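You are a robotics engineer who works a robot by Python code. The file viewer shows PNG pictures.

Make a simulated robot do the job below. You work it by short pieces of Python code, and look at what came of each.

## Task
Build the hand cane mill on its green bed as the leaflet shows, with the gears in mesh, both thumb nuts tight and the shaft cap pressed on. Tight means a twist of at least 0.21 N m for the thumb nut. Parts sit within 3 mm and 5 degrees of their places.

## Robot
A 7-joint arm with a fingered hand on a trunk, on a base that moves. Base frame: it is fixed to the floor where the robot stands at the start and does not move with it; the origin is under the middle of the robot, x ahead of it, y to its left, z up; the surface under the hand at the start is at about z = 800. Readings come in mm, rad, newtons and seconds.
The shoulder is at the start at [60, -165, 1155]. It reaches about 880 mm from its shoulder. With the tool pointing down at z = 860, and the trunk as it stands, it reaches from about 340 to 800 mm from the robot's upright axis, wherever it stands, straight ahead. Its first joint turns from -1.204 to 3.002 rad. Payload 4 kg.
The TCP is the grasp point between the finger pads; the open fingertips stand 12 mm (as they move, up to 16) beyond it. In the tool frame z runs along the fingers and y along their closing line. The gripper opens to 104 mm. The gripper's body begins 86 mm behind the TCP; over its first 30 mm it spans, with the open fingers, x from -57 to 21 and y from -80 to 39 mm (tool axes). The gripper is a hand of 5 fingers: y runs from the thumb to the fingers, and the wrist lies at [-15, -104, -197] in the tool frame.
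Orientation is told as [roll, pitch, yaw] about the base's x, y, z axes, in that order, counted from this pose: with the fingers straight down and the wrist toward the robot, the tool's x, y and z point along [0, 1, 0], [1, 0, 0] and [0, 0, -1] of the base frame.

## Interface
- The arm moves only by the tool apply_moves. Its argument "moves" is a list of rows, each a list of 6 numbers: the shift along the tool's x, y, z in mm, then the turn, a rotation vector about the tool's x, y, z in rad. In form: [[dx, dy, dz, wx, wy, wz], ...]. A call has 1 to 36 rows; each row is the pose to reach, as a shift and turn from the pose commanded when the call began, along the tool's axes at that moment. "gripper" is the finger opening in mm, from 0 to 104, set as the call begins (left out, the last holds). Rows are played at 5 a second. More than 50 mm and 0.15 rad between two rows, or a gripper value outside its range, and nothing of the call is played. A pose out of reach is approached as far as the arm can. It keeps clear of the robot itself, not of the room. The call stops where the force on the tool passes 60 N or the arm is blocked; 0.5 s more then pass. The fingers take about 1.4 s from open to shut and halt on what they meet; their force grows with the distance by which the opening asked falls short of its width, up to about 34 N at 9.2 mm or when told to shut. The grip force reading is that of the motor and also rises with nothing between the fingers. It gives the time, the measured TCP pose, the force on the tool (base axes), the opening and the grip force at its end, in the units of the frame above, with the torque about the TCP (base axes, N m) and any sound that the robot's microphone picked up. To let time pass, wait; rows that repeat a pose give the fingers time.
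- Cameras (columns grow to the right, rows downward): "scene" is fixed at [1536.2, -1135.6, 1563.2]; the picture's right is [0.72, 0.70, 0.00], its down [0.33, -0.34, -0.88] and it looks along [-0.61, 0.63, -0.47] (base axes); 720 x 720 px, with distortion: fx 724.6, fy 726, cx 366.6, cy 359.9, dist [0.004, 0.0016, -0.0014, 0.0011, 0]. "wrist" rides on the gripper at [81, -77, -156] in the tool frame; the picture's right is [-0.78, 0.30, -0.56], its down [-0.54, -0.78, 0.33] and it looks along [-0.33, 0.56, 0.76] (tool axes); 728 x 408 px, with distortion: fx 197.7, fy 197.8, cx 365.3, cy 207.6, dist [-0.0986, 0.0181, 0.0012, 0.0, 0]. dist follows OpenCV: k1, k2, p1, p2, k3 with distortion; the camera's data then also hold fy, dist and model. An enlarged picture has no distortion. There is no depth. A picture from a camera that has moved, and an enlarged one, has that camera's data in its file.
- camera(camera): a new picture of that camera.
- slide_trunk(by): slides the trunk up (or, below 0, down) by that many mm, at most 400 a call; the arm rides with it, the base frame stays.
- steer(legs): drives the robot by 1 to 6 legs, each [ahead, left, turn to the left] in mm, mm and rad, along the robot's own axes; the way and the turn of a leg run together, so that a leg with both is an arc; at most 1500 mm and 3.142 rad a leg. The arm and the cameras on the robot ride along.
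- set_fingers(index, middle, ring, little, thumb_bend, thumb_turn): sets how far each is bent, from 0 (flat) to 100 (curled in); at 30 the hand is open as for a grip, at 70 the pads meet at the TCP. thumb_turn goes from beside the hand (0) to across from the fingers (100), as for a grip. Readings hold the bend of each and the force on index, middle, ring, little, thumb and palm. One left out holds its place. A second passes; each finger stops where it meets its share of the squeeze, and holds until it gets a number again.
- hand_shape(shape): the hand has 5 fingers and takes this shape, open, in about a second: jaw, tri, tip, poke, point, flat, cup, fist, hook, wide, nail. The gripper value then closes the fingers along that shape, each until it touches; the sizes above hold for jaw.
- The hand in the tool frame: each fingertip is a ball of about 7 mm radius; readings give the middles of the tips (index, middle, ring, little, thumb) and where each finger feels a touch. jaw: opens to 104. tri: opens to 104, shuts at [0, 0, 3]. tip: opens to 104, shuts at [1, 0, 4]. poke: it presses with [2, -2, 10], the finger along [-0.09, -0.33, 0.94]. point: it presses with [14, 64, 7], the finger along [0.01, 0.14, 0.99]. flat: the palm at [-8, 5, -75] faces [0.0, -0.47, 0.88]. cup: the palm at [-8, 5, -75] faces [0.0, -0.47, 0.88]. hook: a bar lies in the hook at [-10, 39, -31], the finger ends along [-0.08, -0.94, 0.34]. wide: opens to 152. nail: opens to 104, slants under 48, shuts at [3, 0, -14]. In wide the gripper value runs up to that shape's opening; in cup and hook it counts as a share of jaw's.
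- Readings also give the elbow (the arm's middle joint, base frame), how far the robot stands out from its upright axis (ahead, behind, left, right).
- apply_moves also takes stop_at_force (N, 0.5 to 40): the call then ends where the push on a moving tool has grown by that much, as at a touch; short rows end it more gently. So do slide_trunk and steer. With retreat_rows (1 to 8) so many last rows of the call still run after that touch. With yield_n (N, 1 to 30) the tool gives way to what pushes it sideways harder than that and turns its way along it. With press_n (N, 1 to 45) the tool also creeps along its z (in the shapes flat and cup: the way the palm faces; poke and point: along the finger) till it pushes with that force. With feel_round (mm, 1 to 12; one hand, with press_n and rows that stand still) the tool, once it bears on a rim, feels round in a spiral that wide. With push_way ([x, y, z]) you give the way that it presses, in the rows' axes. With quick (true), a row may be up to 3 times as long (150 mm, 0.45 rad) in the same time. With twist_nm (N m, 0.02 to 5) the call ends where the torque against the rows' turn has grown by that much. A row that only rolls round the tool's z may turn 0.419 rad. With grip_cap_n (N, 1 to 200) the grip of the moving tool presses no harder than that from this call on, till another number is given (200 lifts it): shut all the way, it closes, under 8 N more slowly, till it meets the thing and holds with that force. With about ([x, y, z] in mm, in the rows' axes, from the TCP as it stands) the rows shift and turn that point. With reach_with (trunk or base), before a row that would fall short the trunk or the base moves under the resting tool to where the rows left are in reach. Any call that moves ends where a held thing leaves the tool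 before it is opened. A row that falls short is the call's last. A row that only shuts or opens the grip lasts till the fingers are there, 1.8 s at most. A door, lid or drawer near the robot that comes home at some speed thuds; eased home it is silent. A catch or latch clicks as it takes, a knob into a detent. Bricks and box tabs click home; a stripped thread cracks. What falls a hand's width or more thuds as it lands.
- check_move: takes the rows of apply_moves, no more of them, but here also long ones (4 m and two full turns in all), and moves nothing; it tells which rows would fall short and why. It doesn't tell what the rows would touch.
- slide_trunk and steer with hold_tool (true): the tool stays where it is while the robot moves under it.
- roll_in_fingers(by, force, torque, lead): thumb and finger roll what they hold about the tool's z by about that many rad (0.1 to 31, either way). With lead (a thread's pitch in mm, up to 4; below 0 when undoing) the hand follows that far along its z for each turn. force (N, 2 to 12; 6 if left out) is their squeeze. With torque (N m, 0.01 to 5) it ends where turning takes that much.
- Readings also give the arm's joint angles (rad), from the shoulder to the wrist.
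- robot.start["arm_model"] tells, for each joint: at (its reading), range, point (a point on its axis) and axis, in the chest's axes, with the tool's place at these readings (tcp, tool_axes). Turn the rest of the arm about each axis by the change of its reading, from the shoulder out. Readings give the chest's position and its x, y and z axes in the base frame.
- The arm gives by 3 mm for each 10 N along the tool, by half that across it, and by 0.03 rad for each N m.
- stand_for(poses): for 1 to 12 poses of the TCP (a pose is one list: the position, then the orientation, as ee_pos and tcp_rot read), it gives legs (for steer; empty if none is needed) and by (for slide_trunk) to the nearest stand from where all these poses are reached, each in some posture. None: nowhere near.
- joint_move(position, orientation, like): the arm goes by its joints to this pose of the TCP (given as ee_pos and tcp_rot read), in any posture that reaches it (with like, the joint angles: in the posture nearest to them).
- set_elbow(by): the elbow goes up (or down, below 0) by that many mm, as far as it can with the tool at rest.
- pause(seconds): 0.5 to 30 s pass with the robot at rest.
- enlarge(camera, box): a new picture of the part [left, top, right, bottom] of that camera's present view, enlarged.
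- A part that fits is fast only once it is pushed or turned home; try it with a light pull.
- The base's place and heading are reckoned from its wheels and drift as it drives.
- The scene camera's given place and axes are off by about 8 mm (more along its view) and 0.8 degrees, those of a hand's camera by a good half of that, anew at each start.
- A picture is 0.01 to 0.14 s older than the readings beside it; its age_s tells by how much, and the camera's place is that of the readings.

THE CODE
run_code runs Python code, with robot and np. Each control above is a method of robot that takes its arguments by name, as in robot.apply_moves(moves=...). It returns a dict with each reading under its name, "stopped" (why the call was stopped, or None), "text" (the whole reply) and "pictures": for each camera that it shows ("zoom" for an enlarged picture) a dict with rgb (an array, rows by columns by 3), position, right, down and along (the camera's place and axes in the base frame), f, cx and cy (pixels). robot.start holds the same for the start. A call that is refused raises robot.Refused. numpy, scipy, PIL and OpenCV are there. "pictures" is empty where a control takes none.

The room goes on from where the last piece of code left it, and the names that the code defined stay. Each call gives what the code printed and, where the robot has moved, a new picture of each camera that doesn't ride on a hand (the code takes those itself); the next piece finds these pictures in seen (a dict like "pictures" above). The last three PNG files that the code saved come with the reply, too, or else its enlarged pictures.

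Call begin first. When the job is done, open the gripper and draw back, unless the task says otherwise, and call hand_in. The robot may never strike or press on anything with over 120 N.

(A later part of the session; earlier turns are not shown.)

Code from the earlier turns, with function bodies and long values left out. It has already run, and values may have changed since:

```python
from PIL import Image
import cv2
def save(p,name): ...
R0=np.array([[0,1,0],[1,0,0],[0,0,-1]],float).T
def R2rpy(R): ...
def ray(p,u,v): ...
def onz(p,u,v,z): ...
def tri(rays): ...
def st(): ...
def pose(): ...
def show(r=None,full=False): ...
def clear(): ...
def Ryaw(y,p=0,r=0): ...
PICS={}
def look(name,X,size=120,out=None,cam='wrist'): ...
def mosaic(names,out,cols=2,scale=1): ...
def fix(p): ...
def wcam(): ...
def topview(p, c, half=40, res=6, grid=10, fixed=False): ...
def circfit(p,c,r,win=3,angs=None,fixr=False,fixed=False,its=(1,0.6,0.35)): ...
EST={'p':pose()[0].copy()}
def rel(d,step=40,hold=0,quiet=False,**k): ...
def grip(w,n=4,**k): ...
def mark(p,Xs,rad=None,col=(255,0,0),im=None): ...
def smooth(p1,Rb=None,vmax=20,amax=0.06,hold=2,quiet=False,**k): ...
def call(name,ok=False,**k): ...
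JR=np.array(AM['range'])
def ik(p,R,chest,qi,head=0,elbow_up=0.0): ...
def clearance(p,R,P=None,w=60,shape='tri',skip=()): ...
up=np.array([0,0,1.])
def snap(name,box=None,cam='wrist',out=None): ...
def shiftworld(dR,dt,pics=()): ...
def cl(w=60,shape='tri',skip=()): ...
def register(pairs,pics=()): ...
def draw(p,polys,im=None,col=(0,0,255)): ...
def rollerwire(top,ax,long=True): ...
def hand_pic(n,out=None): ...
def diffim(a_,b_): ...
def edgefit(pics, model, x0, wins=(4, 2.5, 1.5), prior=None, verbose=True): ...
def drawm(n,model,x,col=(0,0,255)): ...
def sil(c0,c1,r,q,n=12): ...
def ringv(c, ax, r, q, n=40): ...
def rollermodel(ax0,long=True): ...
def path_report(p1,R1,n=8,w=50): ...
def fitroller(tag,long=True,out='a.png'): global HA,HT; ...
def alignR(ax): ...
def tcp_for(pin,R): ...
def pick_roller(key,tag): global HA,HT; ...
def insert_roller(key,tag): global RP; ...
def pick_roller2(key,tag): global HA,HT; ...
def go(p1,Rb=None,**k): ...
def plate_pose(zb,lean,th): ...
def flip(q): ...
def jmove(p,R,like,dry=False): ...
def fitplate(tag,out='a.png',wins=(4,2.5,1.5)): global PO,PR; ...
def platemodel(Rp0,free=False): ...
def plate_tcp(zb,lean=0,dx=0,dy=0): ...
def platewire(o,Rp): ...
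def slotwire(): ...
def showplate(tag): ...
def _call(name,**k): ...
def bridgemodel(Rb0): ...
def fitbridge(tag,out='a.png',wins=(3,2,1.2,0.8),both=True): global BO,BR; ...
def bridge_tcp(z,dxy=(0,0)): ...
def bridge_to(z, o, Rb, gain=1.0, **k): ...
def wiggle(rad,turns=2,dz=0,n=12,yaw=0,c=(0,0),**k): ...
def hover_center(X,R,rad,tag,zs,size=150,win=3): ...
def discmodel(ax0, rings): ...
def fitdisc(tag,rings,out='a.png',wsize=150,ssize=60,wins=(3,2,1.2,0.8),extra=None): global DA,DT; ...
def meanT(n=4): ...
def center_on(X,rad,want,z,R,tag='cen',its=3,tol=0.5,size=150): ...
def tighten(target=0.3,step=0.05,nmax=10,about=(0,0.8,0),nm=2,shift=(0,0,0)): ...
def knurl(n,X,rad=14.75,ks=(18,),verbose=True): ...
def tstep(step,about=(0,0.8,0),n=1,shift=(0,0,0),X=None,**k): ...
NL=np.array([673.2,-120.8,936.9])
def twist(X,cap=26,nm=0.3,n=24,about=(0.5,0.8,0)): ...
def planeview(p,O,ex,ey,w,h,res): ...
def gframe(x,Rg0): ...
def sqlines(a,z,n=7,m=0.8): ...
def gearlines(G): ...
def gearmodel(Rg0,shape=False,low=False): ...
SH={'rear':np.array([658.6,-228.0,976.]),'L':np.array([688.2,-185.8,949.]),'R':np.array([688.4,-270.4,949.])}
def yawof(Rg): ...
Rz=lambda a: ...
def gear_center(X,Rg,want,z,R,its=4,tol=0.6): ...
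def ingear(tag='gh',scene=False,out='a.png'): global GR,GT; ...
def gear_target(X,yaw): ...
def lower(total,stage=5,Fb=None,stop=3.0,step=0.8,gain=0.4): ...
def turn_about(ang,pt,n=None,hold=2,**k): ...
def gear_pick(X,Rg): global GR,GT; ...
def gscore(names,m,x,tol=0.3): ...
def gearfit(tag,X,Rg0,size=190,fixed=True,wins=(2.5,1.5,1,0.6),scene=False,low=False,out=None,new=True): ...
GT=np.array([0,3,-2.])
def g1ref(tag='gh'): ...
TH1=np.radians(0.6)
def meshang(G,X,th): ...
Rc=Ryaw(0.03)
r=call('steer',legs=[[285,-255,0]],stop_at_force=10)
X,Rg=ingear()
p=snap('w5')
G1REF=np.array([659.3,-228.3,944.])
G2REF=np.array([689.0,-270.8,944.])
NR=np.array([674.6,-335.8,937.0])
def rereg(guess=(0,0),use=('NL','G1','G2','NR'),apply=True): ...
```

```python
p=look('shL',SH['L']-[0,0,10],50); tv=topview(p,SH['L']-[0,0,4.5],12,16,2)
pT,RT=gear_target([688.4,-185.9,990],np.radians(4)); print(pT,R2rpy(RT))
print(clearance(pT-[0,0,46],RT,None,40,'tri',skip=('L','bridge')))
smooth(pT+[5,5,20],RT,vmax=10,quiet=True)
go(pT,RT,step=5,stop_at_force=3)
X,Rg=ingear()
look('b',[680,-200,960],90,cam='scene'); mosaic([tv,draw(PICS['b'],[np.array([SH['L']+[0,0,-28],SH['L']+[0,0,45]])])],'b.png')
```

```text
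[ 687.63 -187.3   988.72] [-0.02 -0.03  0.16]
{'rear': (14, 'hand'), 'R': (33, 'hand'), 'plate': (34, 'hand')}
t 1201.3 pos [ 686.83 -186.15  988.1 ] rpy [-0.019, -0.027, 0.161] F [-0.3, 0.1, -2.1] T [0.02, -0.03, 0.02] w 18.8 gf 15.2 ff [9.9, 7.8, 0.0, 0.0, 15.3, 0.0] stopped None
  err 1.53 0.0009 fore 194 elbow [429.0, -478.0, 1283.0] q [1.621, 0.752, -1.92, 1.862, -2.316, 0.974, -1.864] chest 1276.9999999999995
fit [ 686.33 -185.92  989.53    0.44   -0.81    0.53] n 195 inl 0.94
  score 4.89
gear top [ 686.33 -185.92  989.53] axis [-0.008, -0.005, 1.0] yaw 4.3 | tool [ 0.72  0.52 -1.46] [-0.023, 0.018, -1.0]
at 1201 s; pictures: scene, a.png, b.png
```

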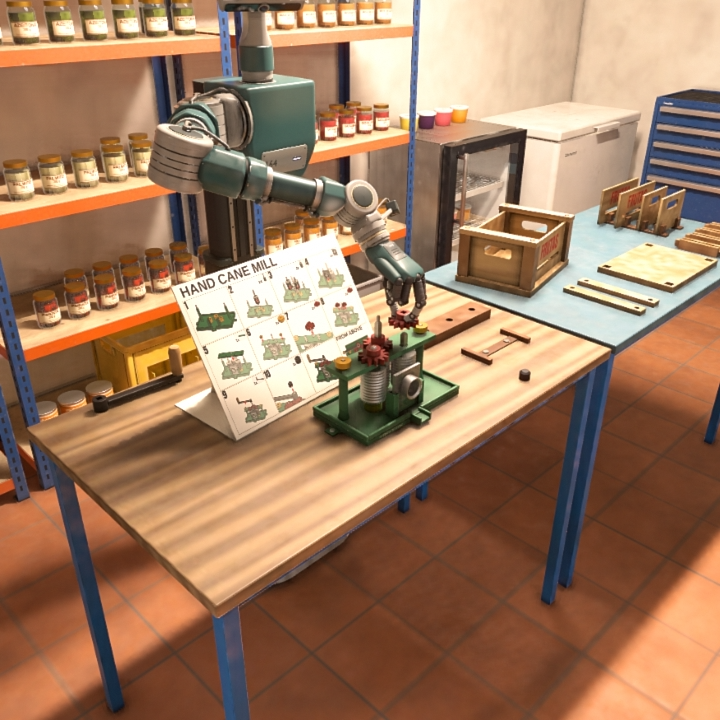

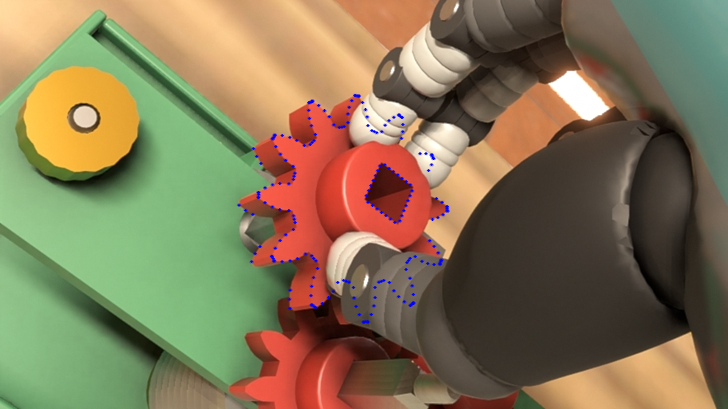

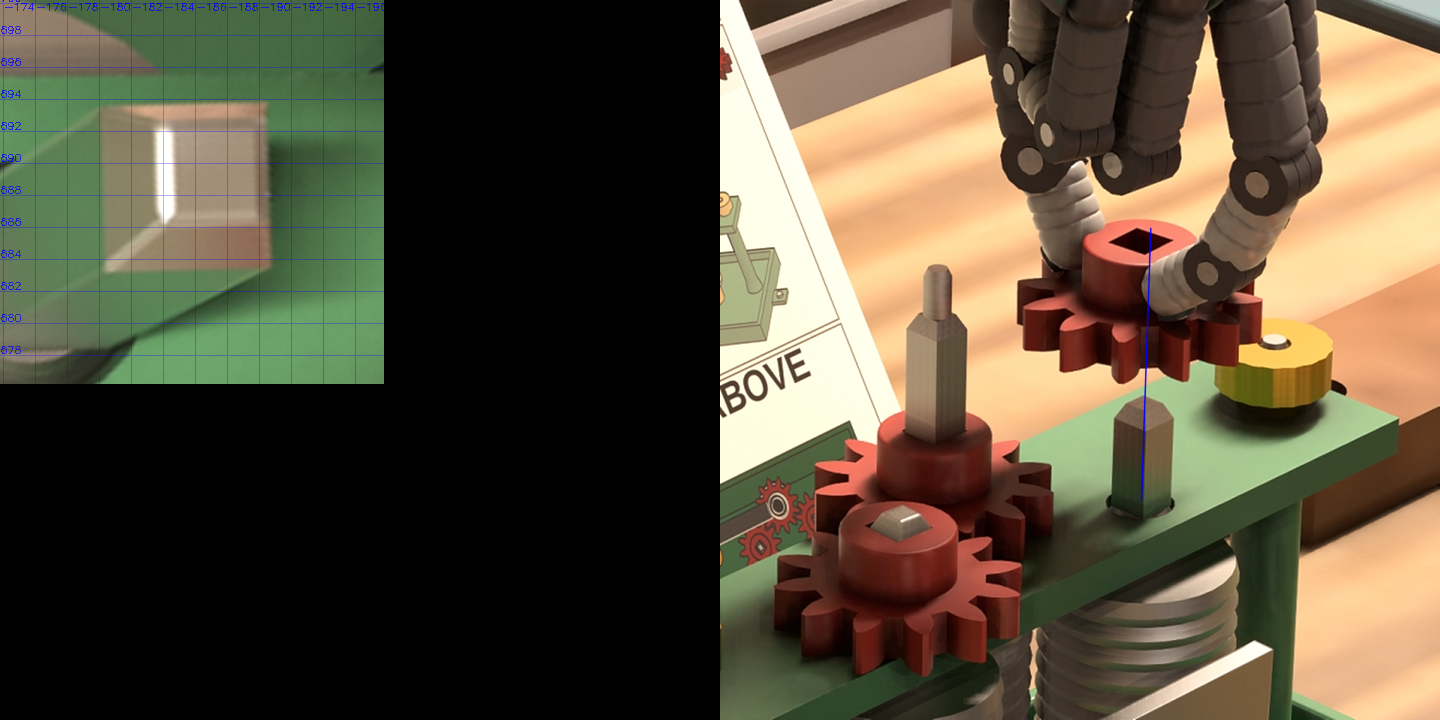

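```python
rel([2.0,0.5,-13],step=2,hold=2,stop_at_force=2.5)
X,Rg=ingear(); p=PICS['gh']; c,r_,q=circfit(p,NL,14.75,3,its=(1,1,0.6,0.35)); print('NL offset',c-NL,q,'gear-shaft',X-(c-NL)-[688.4,-185.7,949])
look('b',[680,-200,955],70,cam='scene'); Image.fromarray(draw(PICS['b'],[np.array([SH['L']+[0,0,-28],SH['L']+[0,0,30]])])).save('b.png')
```

```text
t 1203.3 pos [ 690.02 -185.6   974.3 ] rpy [-0.019, -0.027, 0.161] F [0.4, -0.3, -1.4] T [-0.03, -0.02, -0.02] w 18.8 gf 15.5 ff [9.9, 7.8, 0.1, 0.0, 15.3, 0.0] stopped None
fit [ 689.66 -185.66  975.81   -0.49   -0.08   -0.19] n 198 inl 0.93
  score 4.93
gear top [ 689.66 -185.66  975.81] axis [-0.01, -0.001, 1.0] yaw 4.3 | tool [ 0.69  0.6  -1.33] [-0.019, 0.018, -1.0]
NL offset [1.59 1.59 0.  ] 1.0 gear-shaft [-0.33 -1.55 26.81]
at 1203 s; pictures: scene, a.png, b.png
```

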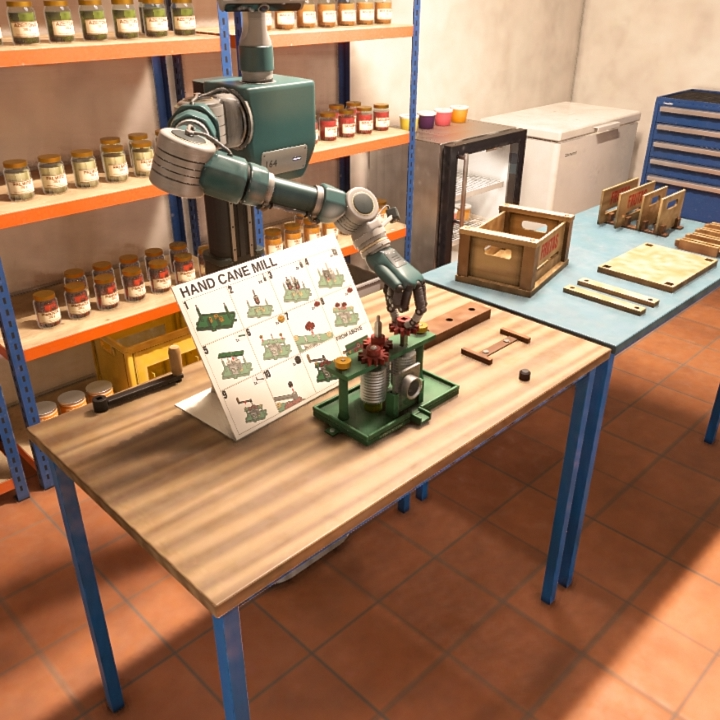

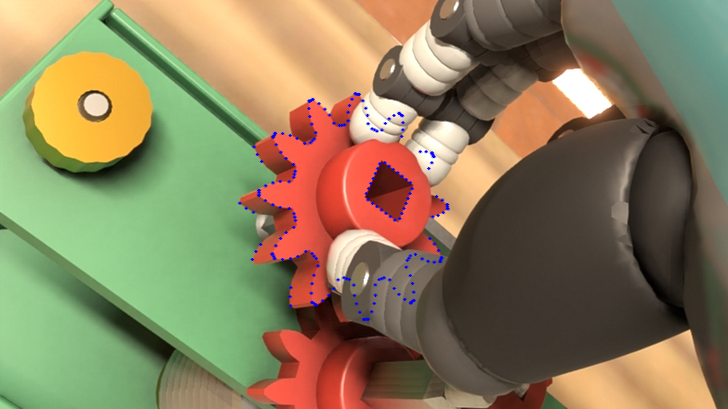

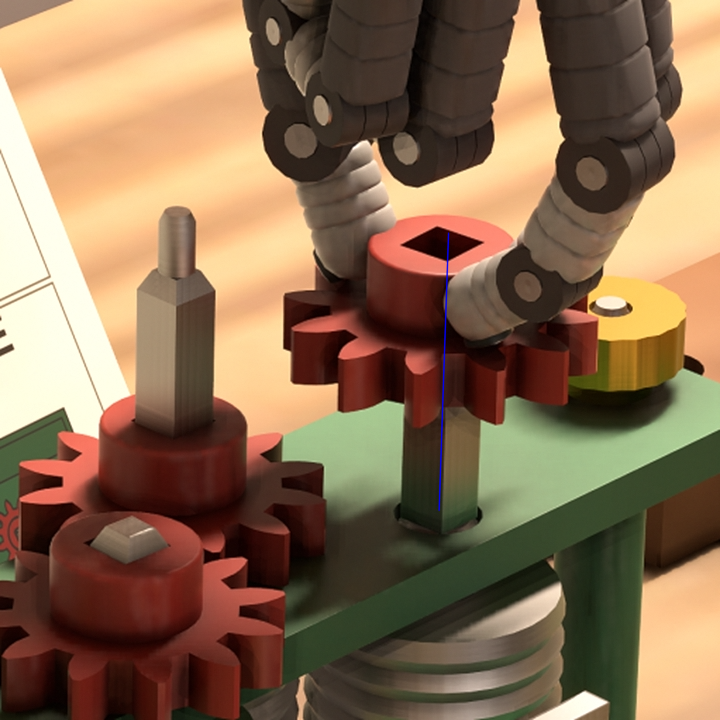

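```python
Fb=meanT(2)[1]; print(Fb)
rel([0.2,1.1,0],hold=1,quiet=True)
lower(17,4.25,Fb,step=0.7,stop=3.5,gain=0.3)
X,Rg=ingear(); look('g1w',[670,-210,945],260); G,th=g1ref('g1w'); print('rel',X-G)
e=(meshang(G,X,th)-np.degrees(yawof(Rg))+15)%30-15; print('mesh error',e)
save(PICS['g1w'],'b.png')
```

```text
[ 0.07  0.01 -1.69]
[ 689.82 -185.3   971.2 ] [ 0.17 -0.2  -0.62] Tz 0.03 False
[ 688.91 -184.92  968.8 ] [-0.24 -0.04 -0.1 ] Tz 0.05 False
t 1211.4 pos [ 690.42 -185.3   964.6 ] rpy [-0.02, -0.027, 0.159] F [0.9, -1.4, -1.4] T [-0.02, -0.04, -0.07] w 15.5 gf 15.2 ff [8.2, 7.1, 0.0, 0.1, 13.5, 0.0] stopped stopped in row 7: the force on the tool changed by as much as was asked; the commanded pose now lies on the row's line, as far along as the tool got
[ 690.42 -185.2   964.6 ] [ 1.15 -1.15  0.3 ] Tz -0.02 True
[ 690.42 -185.5   960.9 ] [ 0.58 -1.67  0.27] Tz 0.0 False
fit [ 689.72 -184.73  960.92   -0.95    2.78    1.92] n 191 inl 0.93
  score 4.93
gear top [ 689.72 -184.73  960.92] axis [0.018, 0.011, 1.0] yaw 5.4 | tool [ 1.38  0.48 -0.21] [-0.012, 0.047, -0.999]
fit [ 659.41 -227.19  943.98    0.02   -0.     -0.27] n 187 inl 0.94
  score 4.84
gear1 [ 659.41 -227.19  943.98] 0.4
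rel [30.31 42.47 16.94]
mesh error -1.9121380929821044
at 1215 s; pictures: scene, a.png, b.png
```

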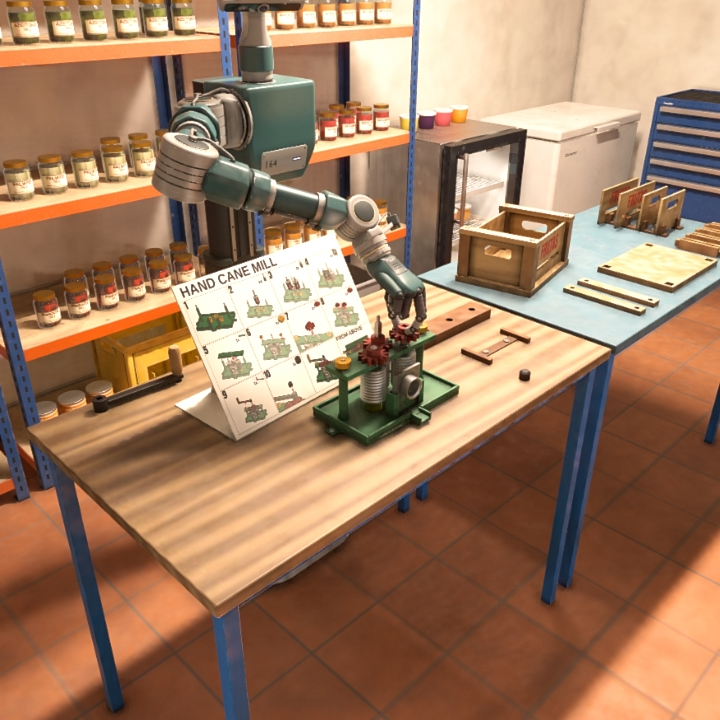

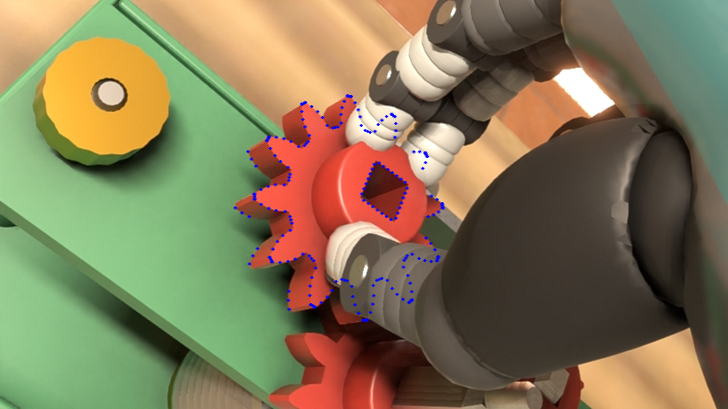

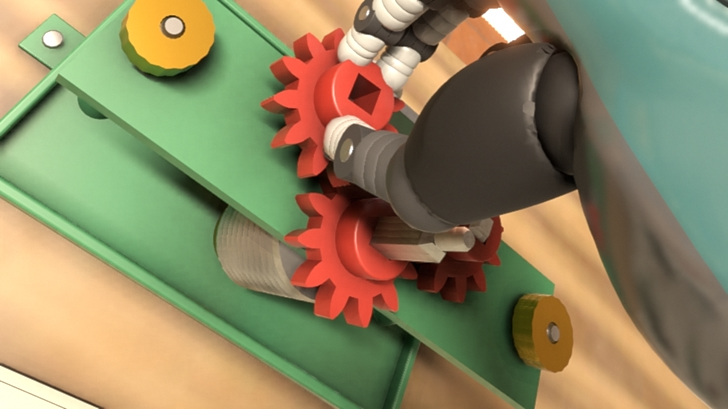

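```python
turn_about(np.radians(-1.5),GT)
for i in range(6):
    s=lower(4,4,Fb,step=0.7,stop=3.5,gain=0.25); print('   ',st()['width'],st()['finger forces'])
    if s or pose()[0][2]<943: break
X,Rg=ingear(); look('g1w',[670,-210,945],260); G,th=g1ref('g1w'); print(X-G)
look('b',[675,-215,935],80,cam='scene',out='b.png');
```

```text
t 1216.0 pos [ 690.62 -185.59  960.6 ] rpy [-0.018, -0.028, 0.135] F [0.8, -1.2, -0.8] T [0.0, -0.07, -0.03] w 16.4 gf 14.9 ff [8.1, 8.0, 0.0, 0.0, 14.2, 0.0] stopped None
[ 691.13 -185.78  955.4 ] [ 0.19 -1.33  0.31] Tz -0.02 False
    16.4 [8.4, 7.5, 0.1, 0.1, 14.2, 0.1]
[ 690.63 -185.69  951.8 ] [ 0.69 -1.72  0.78] Tz 0.0 False
    16.4 [8.4, 7.1, 0.0, 0.1, 14.3, 0.0]
[ 690.44 -186.69  947.7 ] [ 0.24 -0.76  0.49] Tz 0.01 False
    15.6 [7.9, 6.9, 0.0, 0.1, 12.4, 0.1]
[ 690.95 -187.09  946.1 ] [1.64 0.56 1.12] Tz -0.01 False
    15.5 [7.9, 6.8, 0.0, 0.0, 12.9, 0.0]
t 1227.7 pos [ 689.84 -186.4   944.6 ] rpy [-0.019, -0.029, 0.134] F [-0.8, 0.1, -0.9] T [-0.05, -0.04, -0.01] w 13.8 gf 15.0 ff [6.7, 7.4, 0.0, 0.0, 13.7, 0.0] stopped stopped in row 5: the force on the tool changed by as much as was asked; the commanded pose now lies on the row's line, as far along as the tool got
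[ 689.74 -186.71  944.7 ] [-0.13  0.55  1.14] Tz 0.0 True
    13.7 [7.3, 7.2, 0.1, 0.1, 13.3, 0.0]
t 1229.6 pos [ 689.84 -186.6   944.7 ] rpy [-0.018, -0.027, 0.135] F [-0.8, 1.2, -0.1] T [-0.03, -0.03, -0.03] w 13.7 gf 14.8 ff [6.8, 7.4, 0.1, 0.0, 13.9, 0.1] stopped stopped in row 4: the force on the tool changed by as much as was asked; the commanded pose now lies on the row's line, as far along as the tool got
[ 689.44 -186.61  944.8 ] [0.44 0.48 1.12] Tz -0.02 True
    14.1 [7.3, 8.4, 0.1, 0.0, 13.3, 0.1]
fit [ 689.29 -185.63  944.36    1.22    0.5     2.92] n 189 inl 0.95
  score 4.95
gear top [ 689.29 -185.63  944.36] axis [0.024, 0.0, 1.0] yaw 5.8 | tool [ 1.6  -0.01  0.05] [-0.024, 0.051, -0.998]
fit [ 659.5  -227.74  944.04   -0.03    0.05   -0.22] n 155 inl 0.92
  score 4.29
gear1 [ 659.5  -227.74  944.04] 0.5
[29.78 42.11  0.32]
at 1230 s; pictures: scene, a.png, b.png
```

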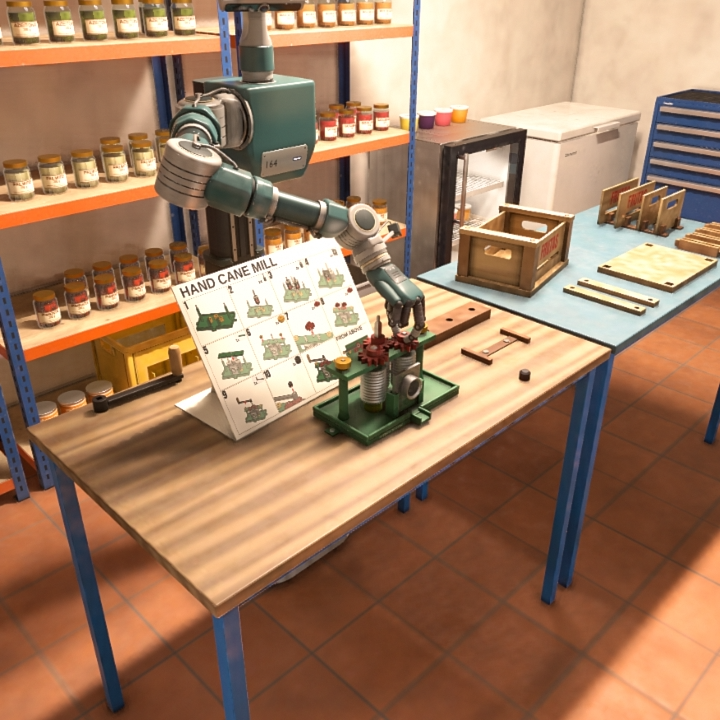

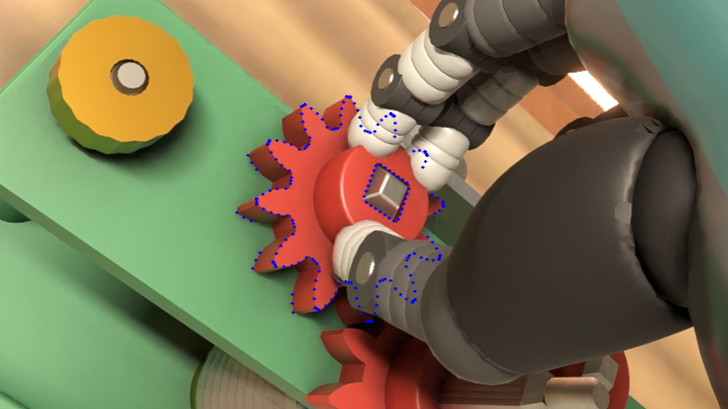

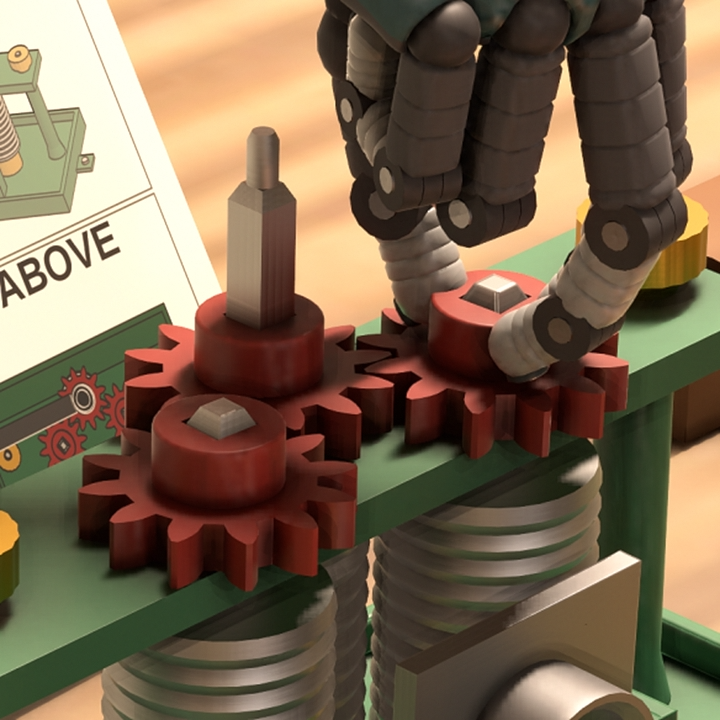

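```python
grip(38,5,grip_cap_n=200); EST['p']=pose()[0].copy()
r=rel([0,0,80],step=6,stop_at_force=3); assert not r['stopped']
smooth([735,-290,1045],Ryaw(0.1),vmax=15,quiet=True)
def allgears(tag='g3',out='a.png'):
    p=look(tag,[678,-228,935],230); R_={}; im=p['rgb'].copy()
    for k,X,yw in (('G1',G1REF,0.4),('G2',G2REF,-3),('G3',[688.8,-185.9,944],5.5)):
        c,Rg_=gearfit(tag,X,Rz(np.radians(yw)),new=False,fixed=False); R_[k]=(c,Rg_); print(k,c,'yaw',round(np.degrees(yawof(Rg_)),1),'axis',Rg_[:,2].round(3).tolist())
    for k in ('G2','G3'): print(k,'mesh err',round((meshang(R_['G1'][0],R_[k][0],yawof(R_['G1'][1]))-np.degrees(yawof(R_[k][1]))+15)%30-15,1),'dist',np.linalg.norm(R_[k][0]-R_['G1'][0]).round(1))
    Image.fromarray(topview(p,[676,-228,931],85,4.5,0)).save(out); return R_
GG=allgears()
look('crs',[315,-565,835],110,cam='scene',out='b.png');
```

```text
t 1232.2 pos [ 690.66 -187.59  944.1 ] rpy [-0.019, -0.026, 0.137] F [0.9, -0.2, 0.3] T [0.03, 0.03, 0.01] w 36.7 gf 0.1 ff [0.0, 0.1, 0.0, 0.0, 0.0, 0.1] stopped None
  tips [[7.8, 26.3, 4.2], [-9.2, 25.8, 5.4], [-25.1, -6.5, -55.9], [-36.2, -8.7, -61.5], [0.2, -26.7, 2.7]]
t 1235.8 pos [ 690.33 -186.1  1023.5 ] rpy [-0.019, -0.027, 0.137] F [-0.1, 0.1, -0.4] T [-0.02, 0.0, 0.0] w 36.7 gf 0.0 ff [0.0, 0.1, 0.1, 0.1, 0.1, 0.1] stopped None
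fit [ 660.25 -228.95  944.84    4.52    2.56   -0.16] n 226 inl 1.0
  score 5.99
G1 [ 660.25 -228.95  944.84] yaw 0.3 axis [0.026, -0.045, 0.999]
fit [ 689.58 -270.66  944.92   -0.13    0.56   -0.06] n 226 inl 1.0
  score 5.98
G2 [ 689.58 -270.66  944.92] yaw -3.0 axis [0.006, 0.001, 1.0]
fit [ 689.44 -186.04  944.14   -0.02    0.53    0.84] n 226 inl 1.0
  score 6.0
G3 [ 689.44 -186.04  944.14] yaw 6.0 axis [0.005, 0.001, 1.0]
G2 mesh err -2.1 dist 51.0
G3 mesh err 0.2 dist 51.9
at 1239 s; pictures: scene, a.png, b.png
```

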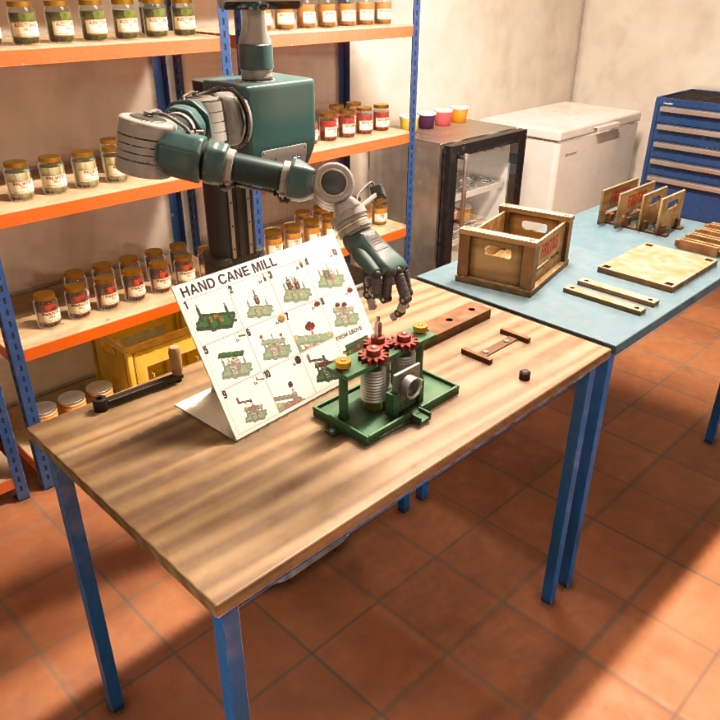

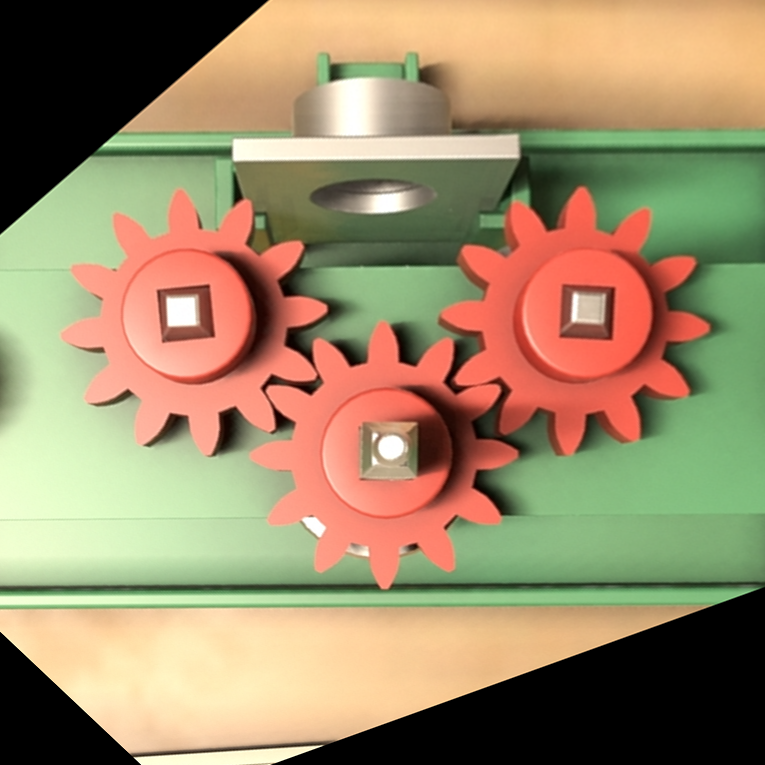

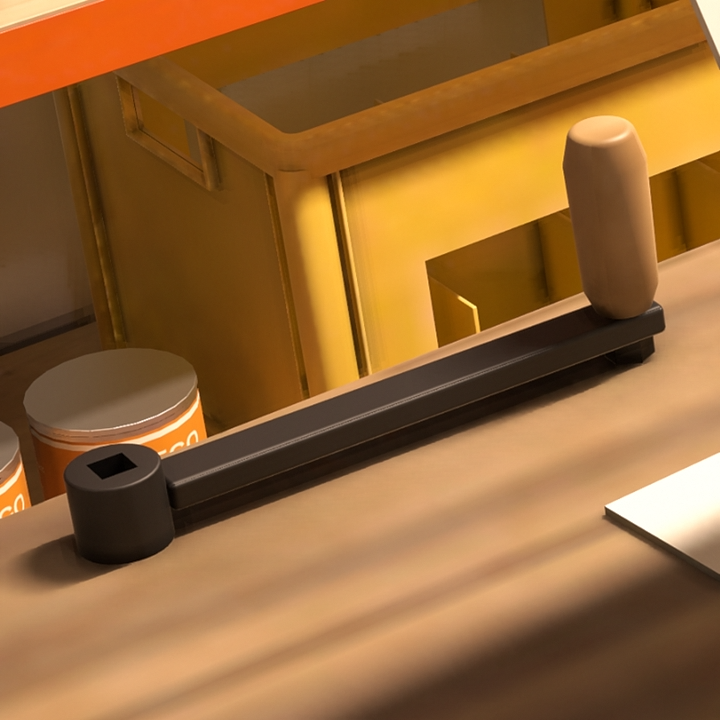

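```python
CRK=np.array([316,-572,819.])
res=[]
for bx in (-330,-270,-210):
  for by in (-500,-420,-340):
    for cz in (1100,1170,1240):
        q,e,PP=ik(CRK,Ryaw(-0.04),(bx,by,cz),[1.4,0.6,-1.85,1.6,-2.2,0.9,-1.6],0.0)
        c=clearance(CRK,Ryaw(-0.04),PP,44,'tri',skip=('rack',))
        mg=np.min(np.minimum(q-JR[:,0],JR[:,1]-q))
        res.append((bx,by,cz,float(round(e,1)),float(round(mg,2)),q.round(2).tolist(),PP[3].round().tolist(),c.get('leaf')))
for r_ in sorted(res,key=lambda r:-r[4]+r[3])[:10]: print(r_)
for b in ((105,-100,1280),(105,-200,1280),(140,-250,1280),(80,-300,1280)):
  for yw,qi in ((0,-1.7),(-1.57,0),(-3.14,1.0)):
    P=np.array([659,-228,962.])+Ryaw(yw)@np.array([75,0,0])
    q,e,PP=ik(P,Ryaw(yw),b,[1.4,0.4,-1.6,1.4,-1.8,1.5,qi],0.0); print(b,yw,P.round(),q.round(2).tolist(),round(e,1),PP[3].round(),clearance(P,Ryaw(yw),PP,25,'tri',skip=('bridge','postR','postL','plate','slots','bed')))
```

```text
(-330, -420, 1100, 0.0, 0.69, [1.61, 0.74, -1.88, 1.59, -2.16, 0.94, -1.98], [-9.0, -798.0, 1105.0], (142, 'hand'))
(-330, -340, 1100, 0.0, 0.69, [1.61, 0.89, -1.88, 1.56, -2.08, 0.85, -2.17], [-45.0, -756.0, 1103.0], (142, 'hand'))
(-330, -500, 1100, 0.0, 0.68, [1.6, 0.56, -1.87, 1.56, -2.18, 1.02, -1.84], [25.0, -828.0, 1104.0], (142, 'hand'))
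(-270, -340, 1100, 0.0, 0.66, [1.62, 1.03, -1.89, 1.81, -2.2, 0.91, -2.04], [-22.0, -785.0, 1104.0], (142, 'hand'))
(-330, -340, 1170, 0.0, 0.62, [1.51, 0.84, -1.95, 1.48, -2.2, 0.72, -2.06], [-33.0, -744.0, 1149.0], (142, 'hand'))
(-270, -420, 1100, 0.0, 0.6, [1.62, 0.86, -1.89, 1.84, -2.26, 1.02, -1.85], [24.0, -827.0, 1106.0], (142, 'hand'))
(-330, -420, 1170, 0.0, 0.59, [1.5, 0.69, -1.93, 1.51, -2.28, 0.83, -1.89], [-1.0, -786.0, 1144.0], (142, 'hand'))
(-270, -500, 1100, 0.0, 0.59, [1.61, 0.65, -1.88, 1.81, -2.28, 1.12, -1.7], [68.0, -855.0, 1107.0], (142, 'hand'))
(-330, -500, 1170, 0.0, 0.56, [1.49, 0.52, -1.92, 1.48, -2.3, 0.93, -1.77], [29.0, -817.0, 1139.0], (142, 'hand'))
(-330, -340, 1240, 0.0, 0.56, [1.39, 0.76, -1.99, 1.36, -2.31, 0.6, -1.96], [-20.0, -725.0, 1187.0], (142, 'hand'))
(105, -100, 1280) 0 [ 659. -153.  962.] [1.45, 0.66, -1.79, 1.88, -2.42, 1.18, -1.67] 0.0 [ 440. -456. 1242.] {'L': (11, 'hand'), 'rear': (14, 'hand'), 'R': (71, 'hand')}
(105, -100, 1280) -1.57 [ 734. -228.  962.] [1.51, 0.26, -1.87, 1.08, -1.9, 1.75, -0.73] 0.0 [ 494. -332. 1254.] {'rear': (14, 'hand'), 'R': (27, 'hand'), 'L': (35, 'hand')}
(105, -100, 1280) -3.14 [ 659. -303.  962.] [1.39, 0.47, -1.62, 0.88, -1.34, 1.96, 0.45] 0.0 [ 470. -398. 1225.] {'rear': (13, 'hand'), 'R': (19, 'hand'), 'L': (74, 'hand')}
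(105, -200, 1280) 0 [ 659. -153.  962.] [1.52, 0.36, -1.87, 1.75, -2.36, 1.23, -1.51] 0.0 [ 486. -465. 1258.] {'L': (11, 'hand'), 'rear': (14, 'hand'), 'R': (71, 'hand')}
(105, -200, 1280) -1.57 [ 734. -228.  962.] [1.47, -0.01, -1.84, 0.84, -1.88, 1.8, -0.71] 0.0 [ 500. -342. 1242.] {'rear': (14, 'hand'), 'R': (27, 'hand'), 'L': (35, 'hand')}
(105, -200, 1280) -3.14 [ 659. -303.  962.] [1.36, 0.29, -1.54, 0.85, -1.34, 1.96, 0.61] 0.0 [ 487. -440. 1212.] {'rear': (13, 'hand'), 'R': (19, 'hand'), 'L': (74, 'hand')}
(140, -250, 1280) 0 [ 659. -153.  962.] [1.5, 0.24, -1.86, 1.77, -2.37, 1.34, -1.41] 0.0 [ 531. -474. 1251.] {'L': (11, 'hand'), 'rear': (14, 'hand'), 'R': (71, 'hand')}
(140, -250, 1280) -1.57 [ 734. -228.  962.] [1.47, -0.07, -1.83, 0.92, -1.85, 1.85, -0.59] 0.0 [ 533. -371. 1241.] {'rear': (14, 'hand'), 'R': (27, 'hand'), 'L': (35, 'hand')}
(140, -250, 1280) -3.14 [ 659. -303.  962.] [1.31, 0.29, -1.47, 1.04, -1.34, 1.93, 0.81] 0.0 [ 518. -491. 1197.] {'rear': (13, 'hand'), 'R': (19, 'hand'), 'L': (74, 'hand')}
(80, -300, 1280) 0 [ 659. -153.  962.] [1.43, 0.08, -1.75, 1.43, -2.35, 1.28, -1.6] 0.0 [ 473. -470. 1228.] {'L': (11, 'hand'), 'rear': (14, 'hand'), 'R': (71, 'hand')}
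(80, -300, 1280) -1.57 [ 734. -228.  962.] [1.36, -0.35, -1.57, 0.34, -2.2, 1.79, -0.89] 22.1 [ 443. -328. 1217.] {'rear': (14, 'hand'), 'R': (27, 'hand'), 'L': (35, 'hand')}
(80, -300, 1280) -3.14 [ 659. -303.  962.] [1.42, -0.22, -2.22, 0.14, -0.77, 1.96, 0.35] 0.6 [ 460. -375. 1220.] {'rear': (13, 'hand'), 'R': (19, 'hand'), 'L': (74, 'hand')}
at 1239 s; pictures: none, as the robot has not moved
```

```python
go([735,-290,1075],R0,step=15,quiet=True)
call('slide_trunk',by=60); EST['p']=pose()[0].copy(); print(pose()[0],clear(),st()['chest position'])
r=call('steer',legs=[[0,-325,0],[-385,0,0]]); show(); print(r['robot x, y, heading'], r['chest position']); EST['p']=pose()[0].copy()
print(cl(40,'tri'))
p=snap('w6',out='a.png')
```

```text
[ 734.04 -289.09 1134.6 ] {'elbow': [392.0, -513.0, 1379.0], 'wrist': [630.0, -304.0, 1332.0], 'fore': 309, 'upper': 321, 'q': [1.773, 0.895, -1.864, 1.71, -2.005, 1.011, -2.14], 'chestz': np.float64(1338.8999999999996)} [106.6822916853708, -103.23768649252712, 1338.8999999999996]
t 1246.2 pos [ 367.71 -616.99 1136.2 ] rpy [0.0, -0.001, 0.003] F [0.8, -0.1, -0.4] T [0.01, 0.0, 0.0] w 36.7 gf 0.1 ff [0.1, 0.0, 0.0, 0.1, 0.0, 0.0] stopped None
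[-277.8, -422.0, 0.006] [-261.4901052473945, -434.47182745142953, 1338.6999999999996]
{'leaf': (108, 'hand'), 'table': (322, 'hand'), 'bridge': (407, 'hand')}
at 1246 s; pictures: scene, a.png
```

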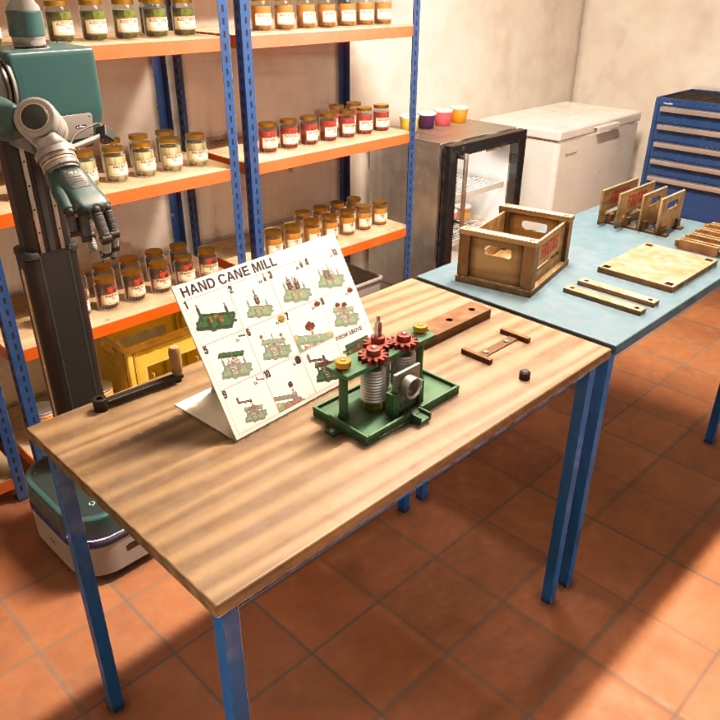

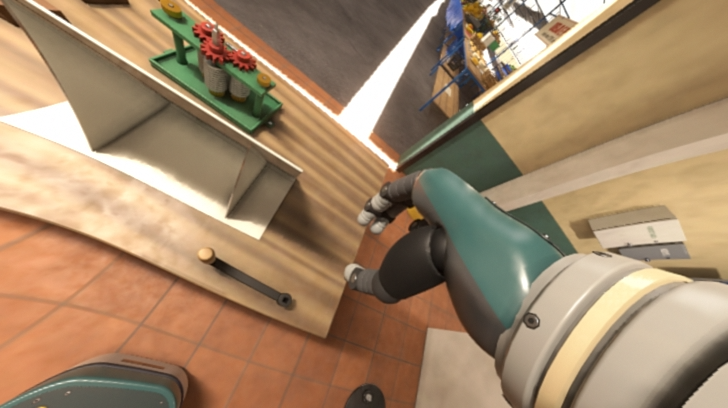

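```python
q=fix(PICS['w6']) ; w=wcam()
print('floor thing',onz(w,365,400,0),'crank hub',onz(w,286,300,826),'handle',onz(w,206,256,880),'leaf top R',onz(w,302,172,1060),'foot',onz(w,261,239,803))
print(onz(w,263,76,937)-NR)
snap('fl',[290,324,440,408],out='b.png')
p1=look('rrNR',NR,50); p2=look('rrNL',NL,50)
mosaic([mark(p1,[NR],14.75),mark(p2,[NL],14.75)],'a.png')
```

```text
floor thing [  -11.56 -1594.93     0.  ] crank hub [ 315.34 -647.76  826.  ] handle [ 320.33 -478.95  880.  ] leaf top R [ 446.95 -532.49 1060.  ] foot [ 407.21 -538.3   803.  ]
[10.12  2.76  0.  ]
at 1246 s; pictures: b.png, a.png
```

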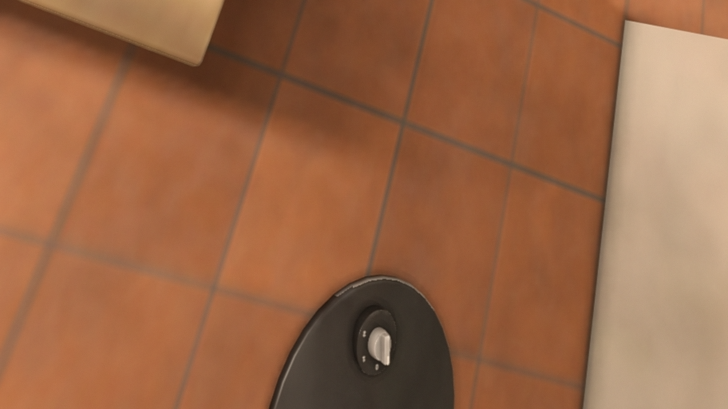

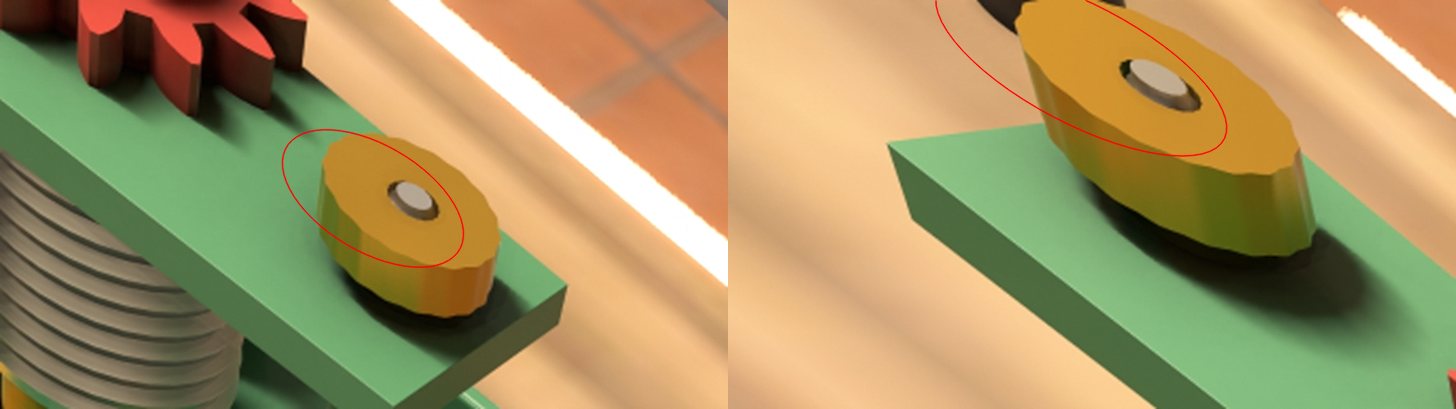

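```python
pr=[]
for n,ref,(u,v) in (('rrNR',NR,(412,200)),('rrNL',NL,(1160-728,85))):
    c0=onz(fix(PICS[n]),u,v,937); c,r_,q=circfit(PICS[n],c0,14.75,2); print(c-ref,r_,q); pr.append((c,ref))
d=np.mean([b-a for a,b in pr],0); print(d); shiftworld(np.eye(3),np.r_[d[:2],0])
smooth([310,-620,1120],R0,vmax=15,quiet=True)
r=call('slide_trunk',by=-170,stop_at_force=5); show(); EST['p']=pose()[0].copy(); print(clear(),cl(40,'tri'))
r=go([330,-640,930],R0,step=8,stop_at_force=3)
p=look('ck0',[315,-565,820],330); p1=look('ck0h',[313,-645,820],70); p2=look('ck0e',[318,-478,840],130)
mosaic([p['rgb'],p1['rgb'],p2['rgb'],cv2.resize(topview(p,[315,-565,821],110,3.3,20),(408,408))],'a.png')
```

```text
[ 6.15 -3.59  0.  ] 14.674296049784408 1.0
[ 7.03 -4.31  0.1 ] 14.641875696834747 0.8833333333333333
[-6.59  3.95 -0.05]
t 1259.0 pos [ 310.4  -618.28  948.2 ] rpy [0.0, -0.001, 0.003] F [0.3, -0.3, -0.1] T [-0.01, 0.0, 0.02] w 36.7 gf 0.1 ff [0.0, 0.0, 0.0, 0.0, 0.0, 0.0] stopped None
{'elbow': [-12.0, -867.0, 1205.0], 'wrist': [206.0, -634.0, 1145.0], 'fore': 260, 'upper': 574, 'q': [1.78, 1.014, -1.904, 1.913, -2.103, 1.028, -2.035], 'chestz': np.float64(1170.5999999999995)} {'leaf': (114, 'hand'), 'table': (134, 'hand'), 'bed': (375, 'hand')}
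t 1261.0 pos [ 329.41 -642.47  930.  ] rpy [0.0, 0.003, -0.006] F [0.1, -0.3, 0.1] T [-0.02, -0.02, 0.02] w 36.7 gf 0.1 ff [0.0, 0.1, 0.0, 0.0, 0.0, 0.0] stopped None
  err 2.54 0.0071 fore 250 elbow [-9.0, -866.0, 1198.0] q [1.738, 1.018, -1.913, 1.82, -2.098, 0.958, -2.096] chest 1170.5999999999995
at 1261 s; pictures: scene, a.png
```

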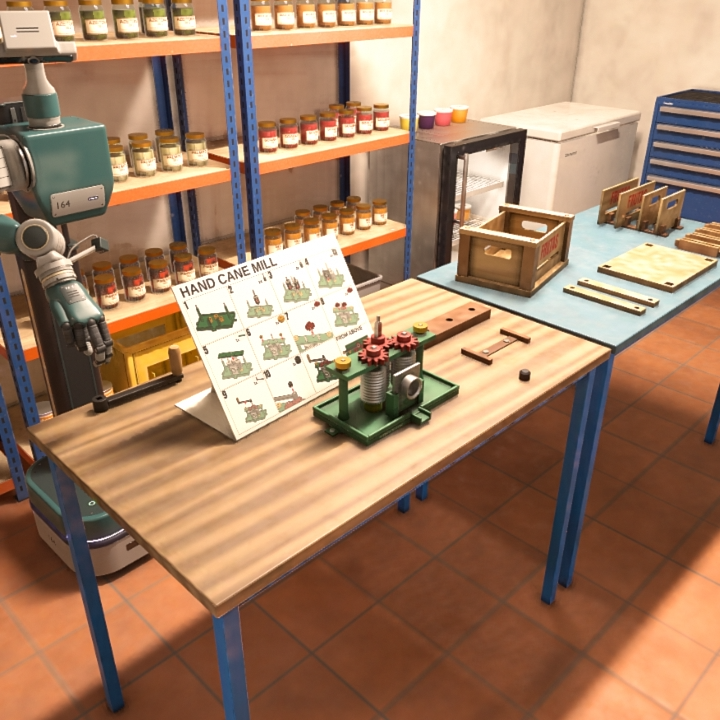

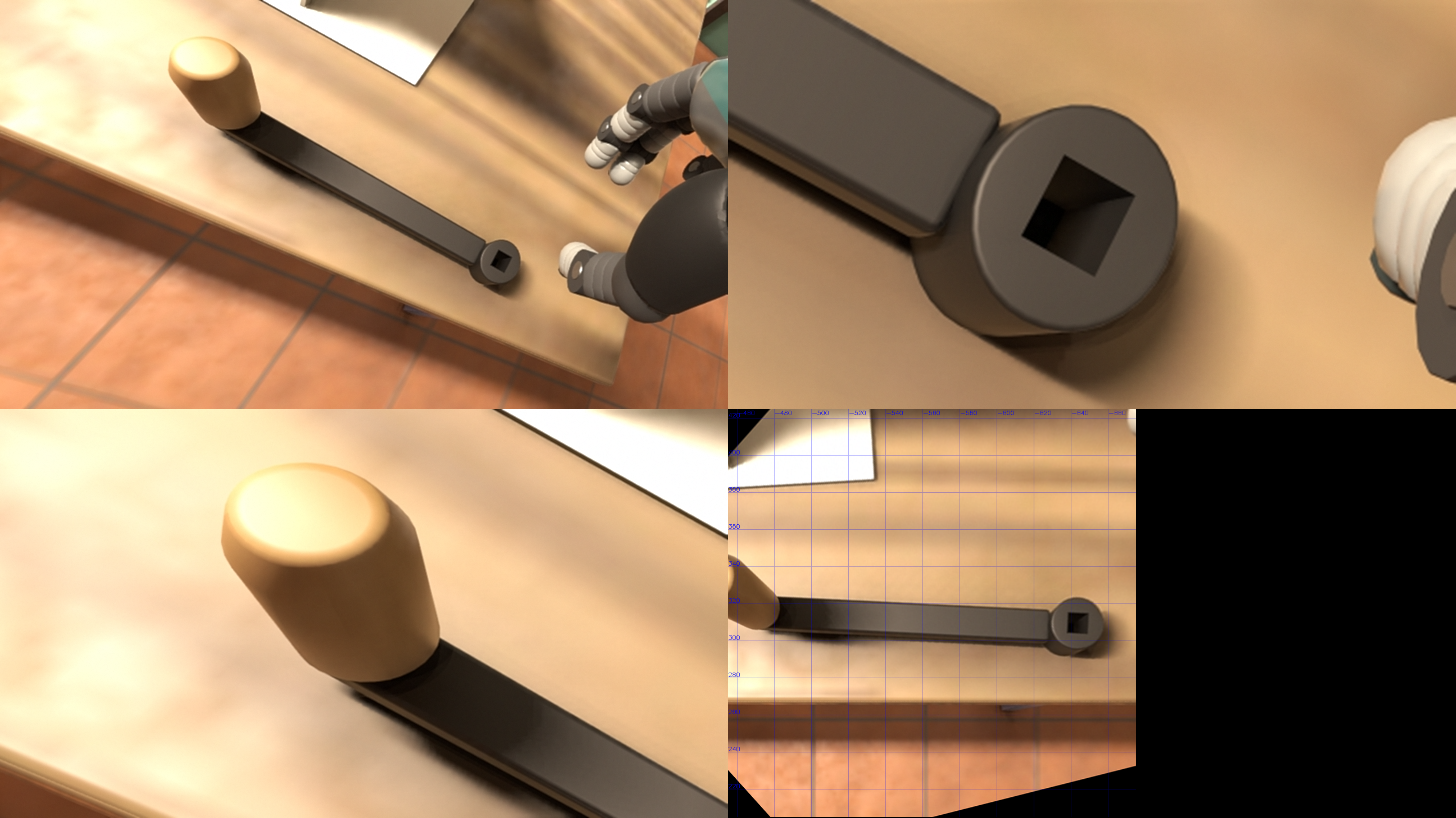

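```python
ps=look('crs1',[310,-620,815],50,cam='scene'); ps2=look('crs2',[316,-480,840],60,cam='scene')
# triangulate the hole centre and the handle top
p1=PICS['ck0h']; Xh,res=tri([ray(fix(p1),1078-728,215),ray(fix(PICS['crs']),112,465)]); print('hub top',Xh,res)
Xe,res=tri([ray(fix(PICS['ck0e']),308,510-409),ray(fix(PICS['crs']),601,130)]); print('handle top',Xe,res)
u=(Xe-Xh)*[1,1,0]; Lc=np.linalg.norm(u); u/=Lc; nrm=np.array([u[1],-u[0],0]); print(Lc,np.degrees(np.arctan2(u[1],u[0])))
def gridview(p,O,ex,ey,w,h,res,g=5):
    im=planeview(p,O,ex,ey,w,h,res); ov=im.copy()
    for a in range(0,int(w),g): cv2.line(ov,(int(a*res),0),(int(a*res),im.shape[0]),(0,255,255),1)
    for b in range(0,int(h),g): cv2.line(ov,(0,int(b*res)),(im.shape[1],int(b*res)),(0,255,255),1)
    return cv2.addWeighted(im,0.8,ov,0.2,0)
def bright(im,g=0.55): return (255*(im/255.)**g).astype(np.uint8)
O=np.r_[Xh[:2],835]-u*20+nrm*9
a=bright(gridview(ps,O,u,-up,80,40,9)); b=bright(gridview(ps2,O+u*140+up*0,u,-up,80,40,9))
c=bright(gridview(p1,Xh-u*20+nrm*20,u,-nrm,80,40,9)); d=bright(gridview(p1,Xh-u*20+nrm*20-up*6,u,-nrm,80,40,9))
mosaic([a,b,c,d],'a.png')
```

```text
hub top [ 307.59 -642.99  827.45] [1.280469652007137, 1.2804696520068761]
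handle top [ 315.89 -474.21  883.43] [1.0911786866334852, 1.0911786866335504]
168.98042850946797 87.18513247558845
at 1261 s; pictures: a.png
```

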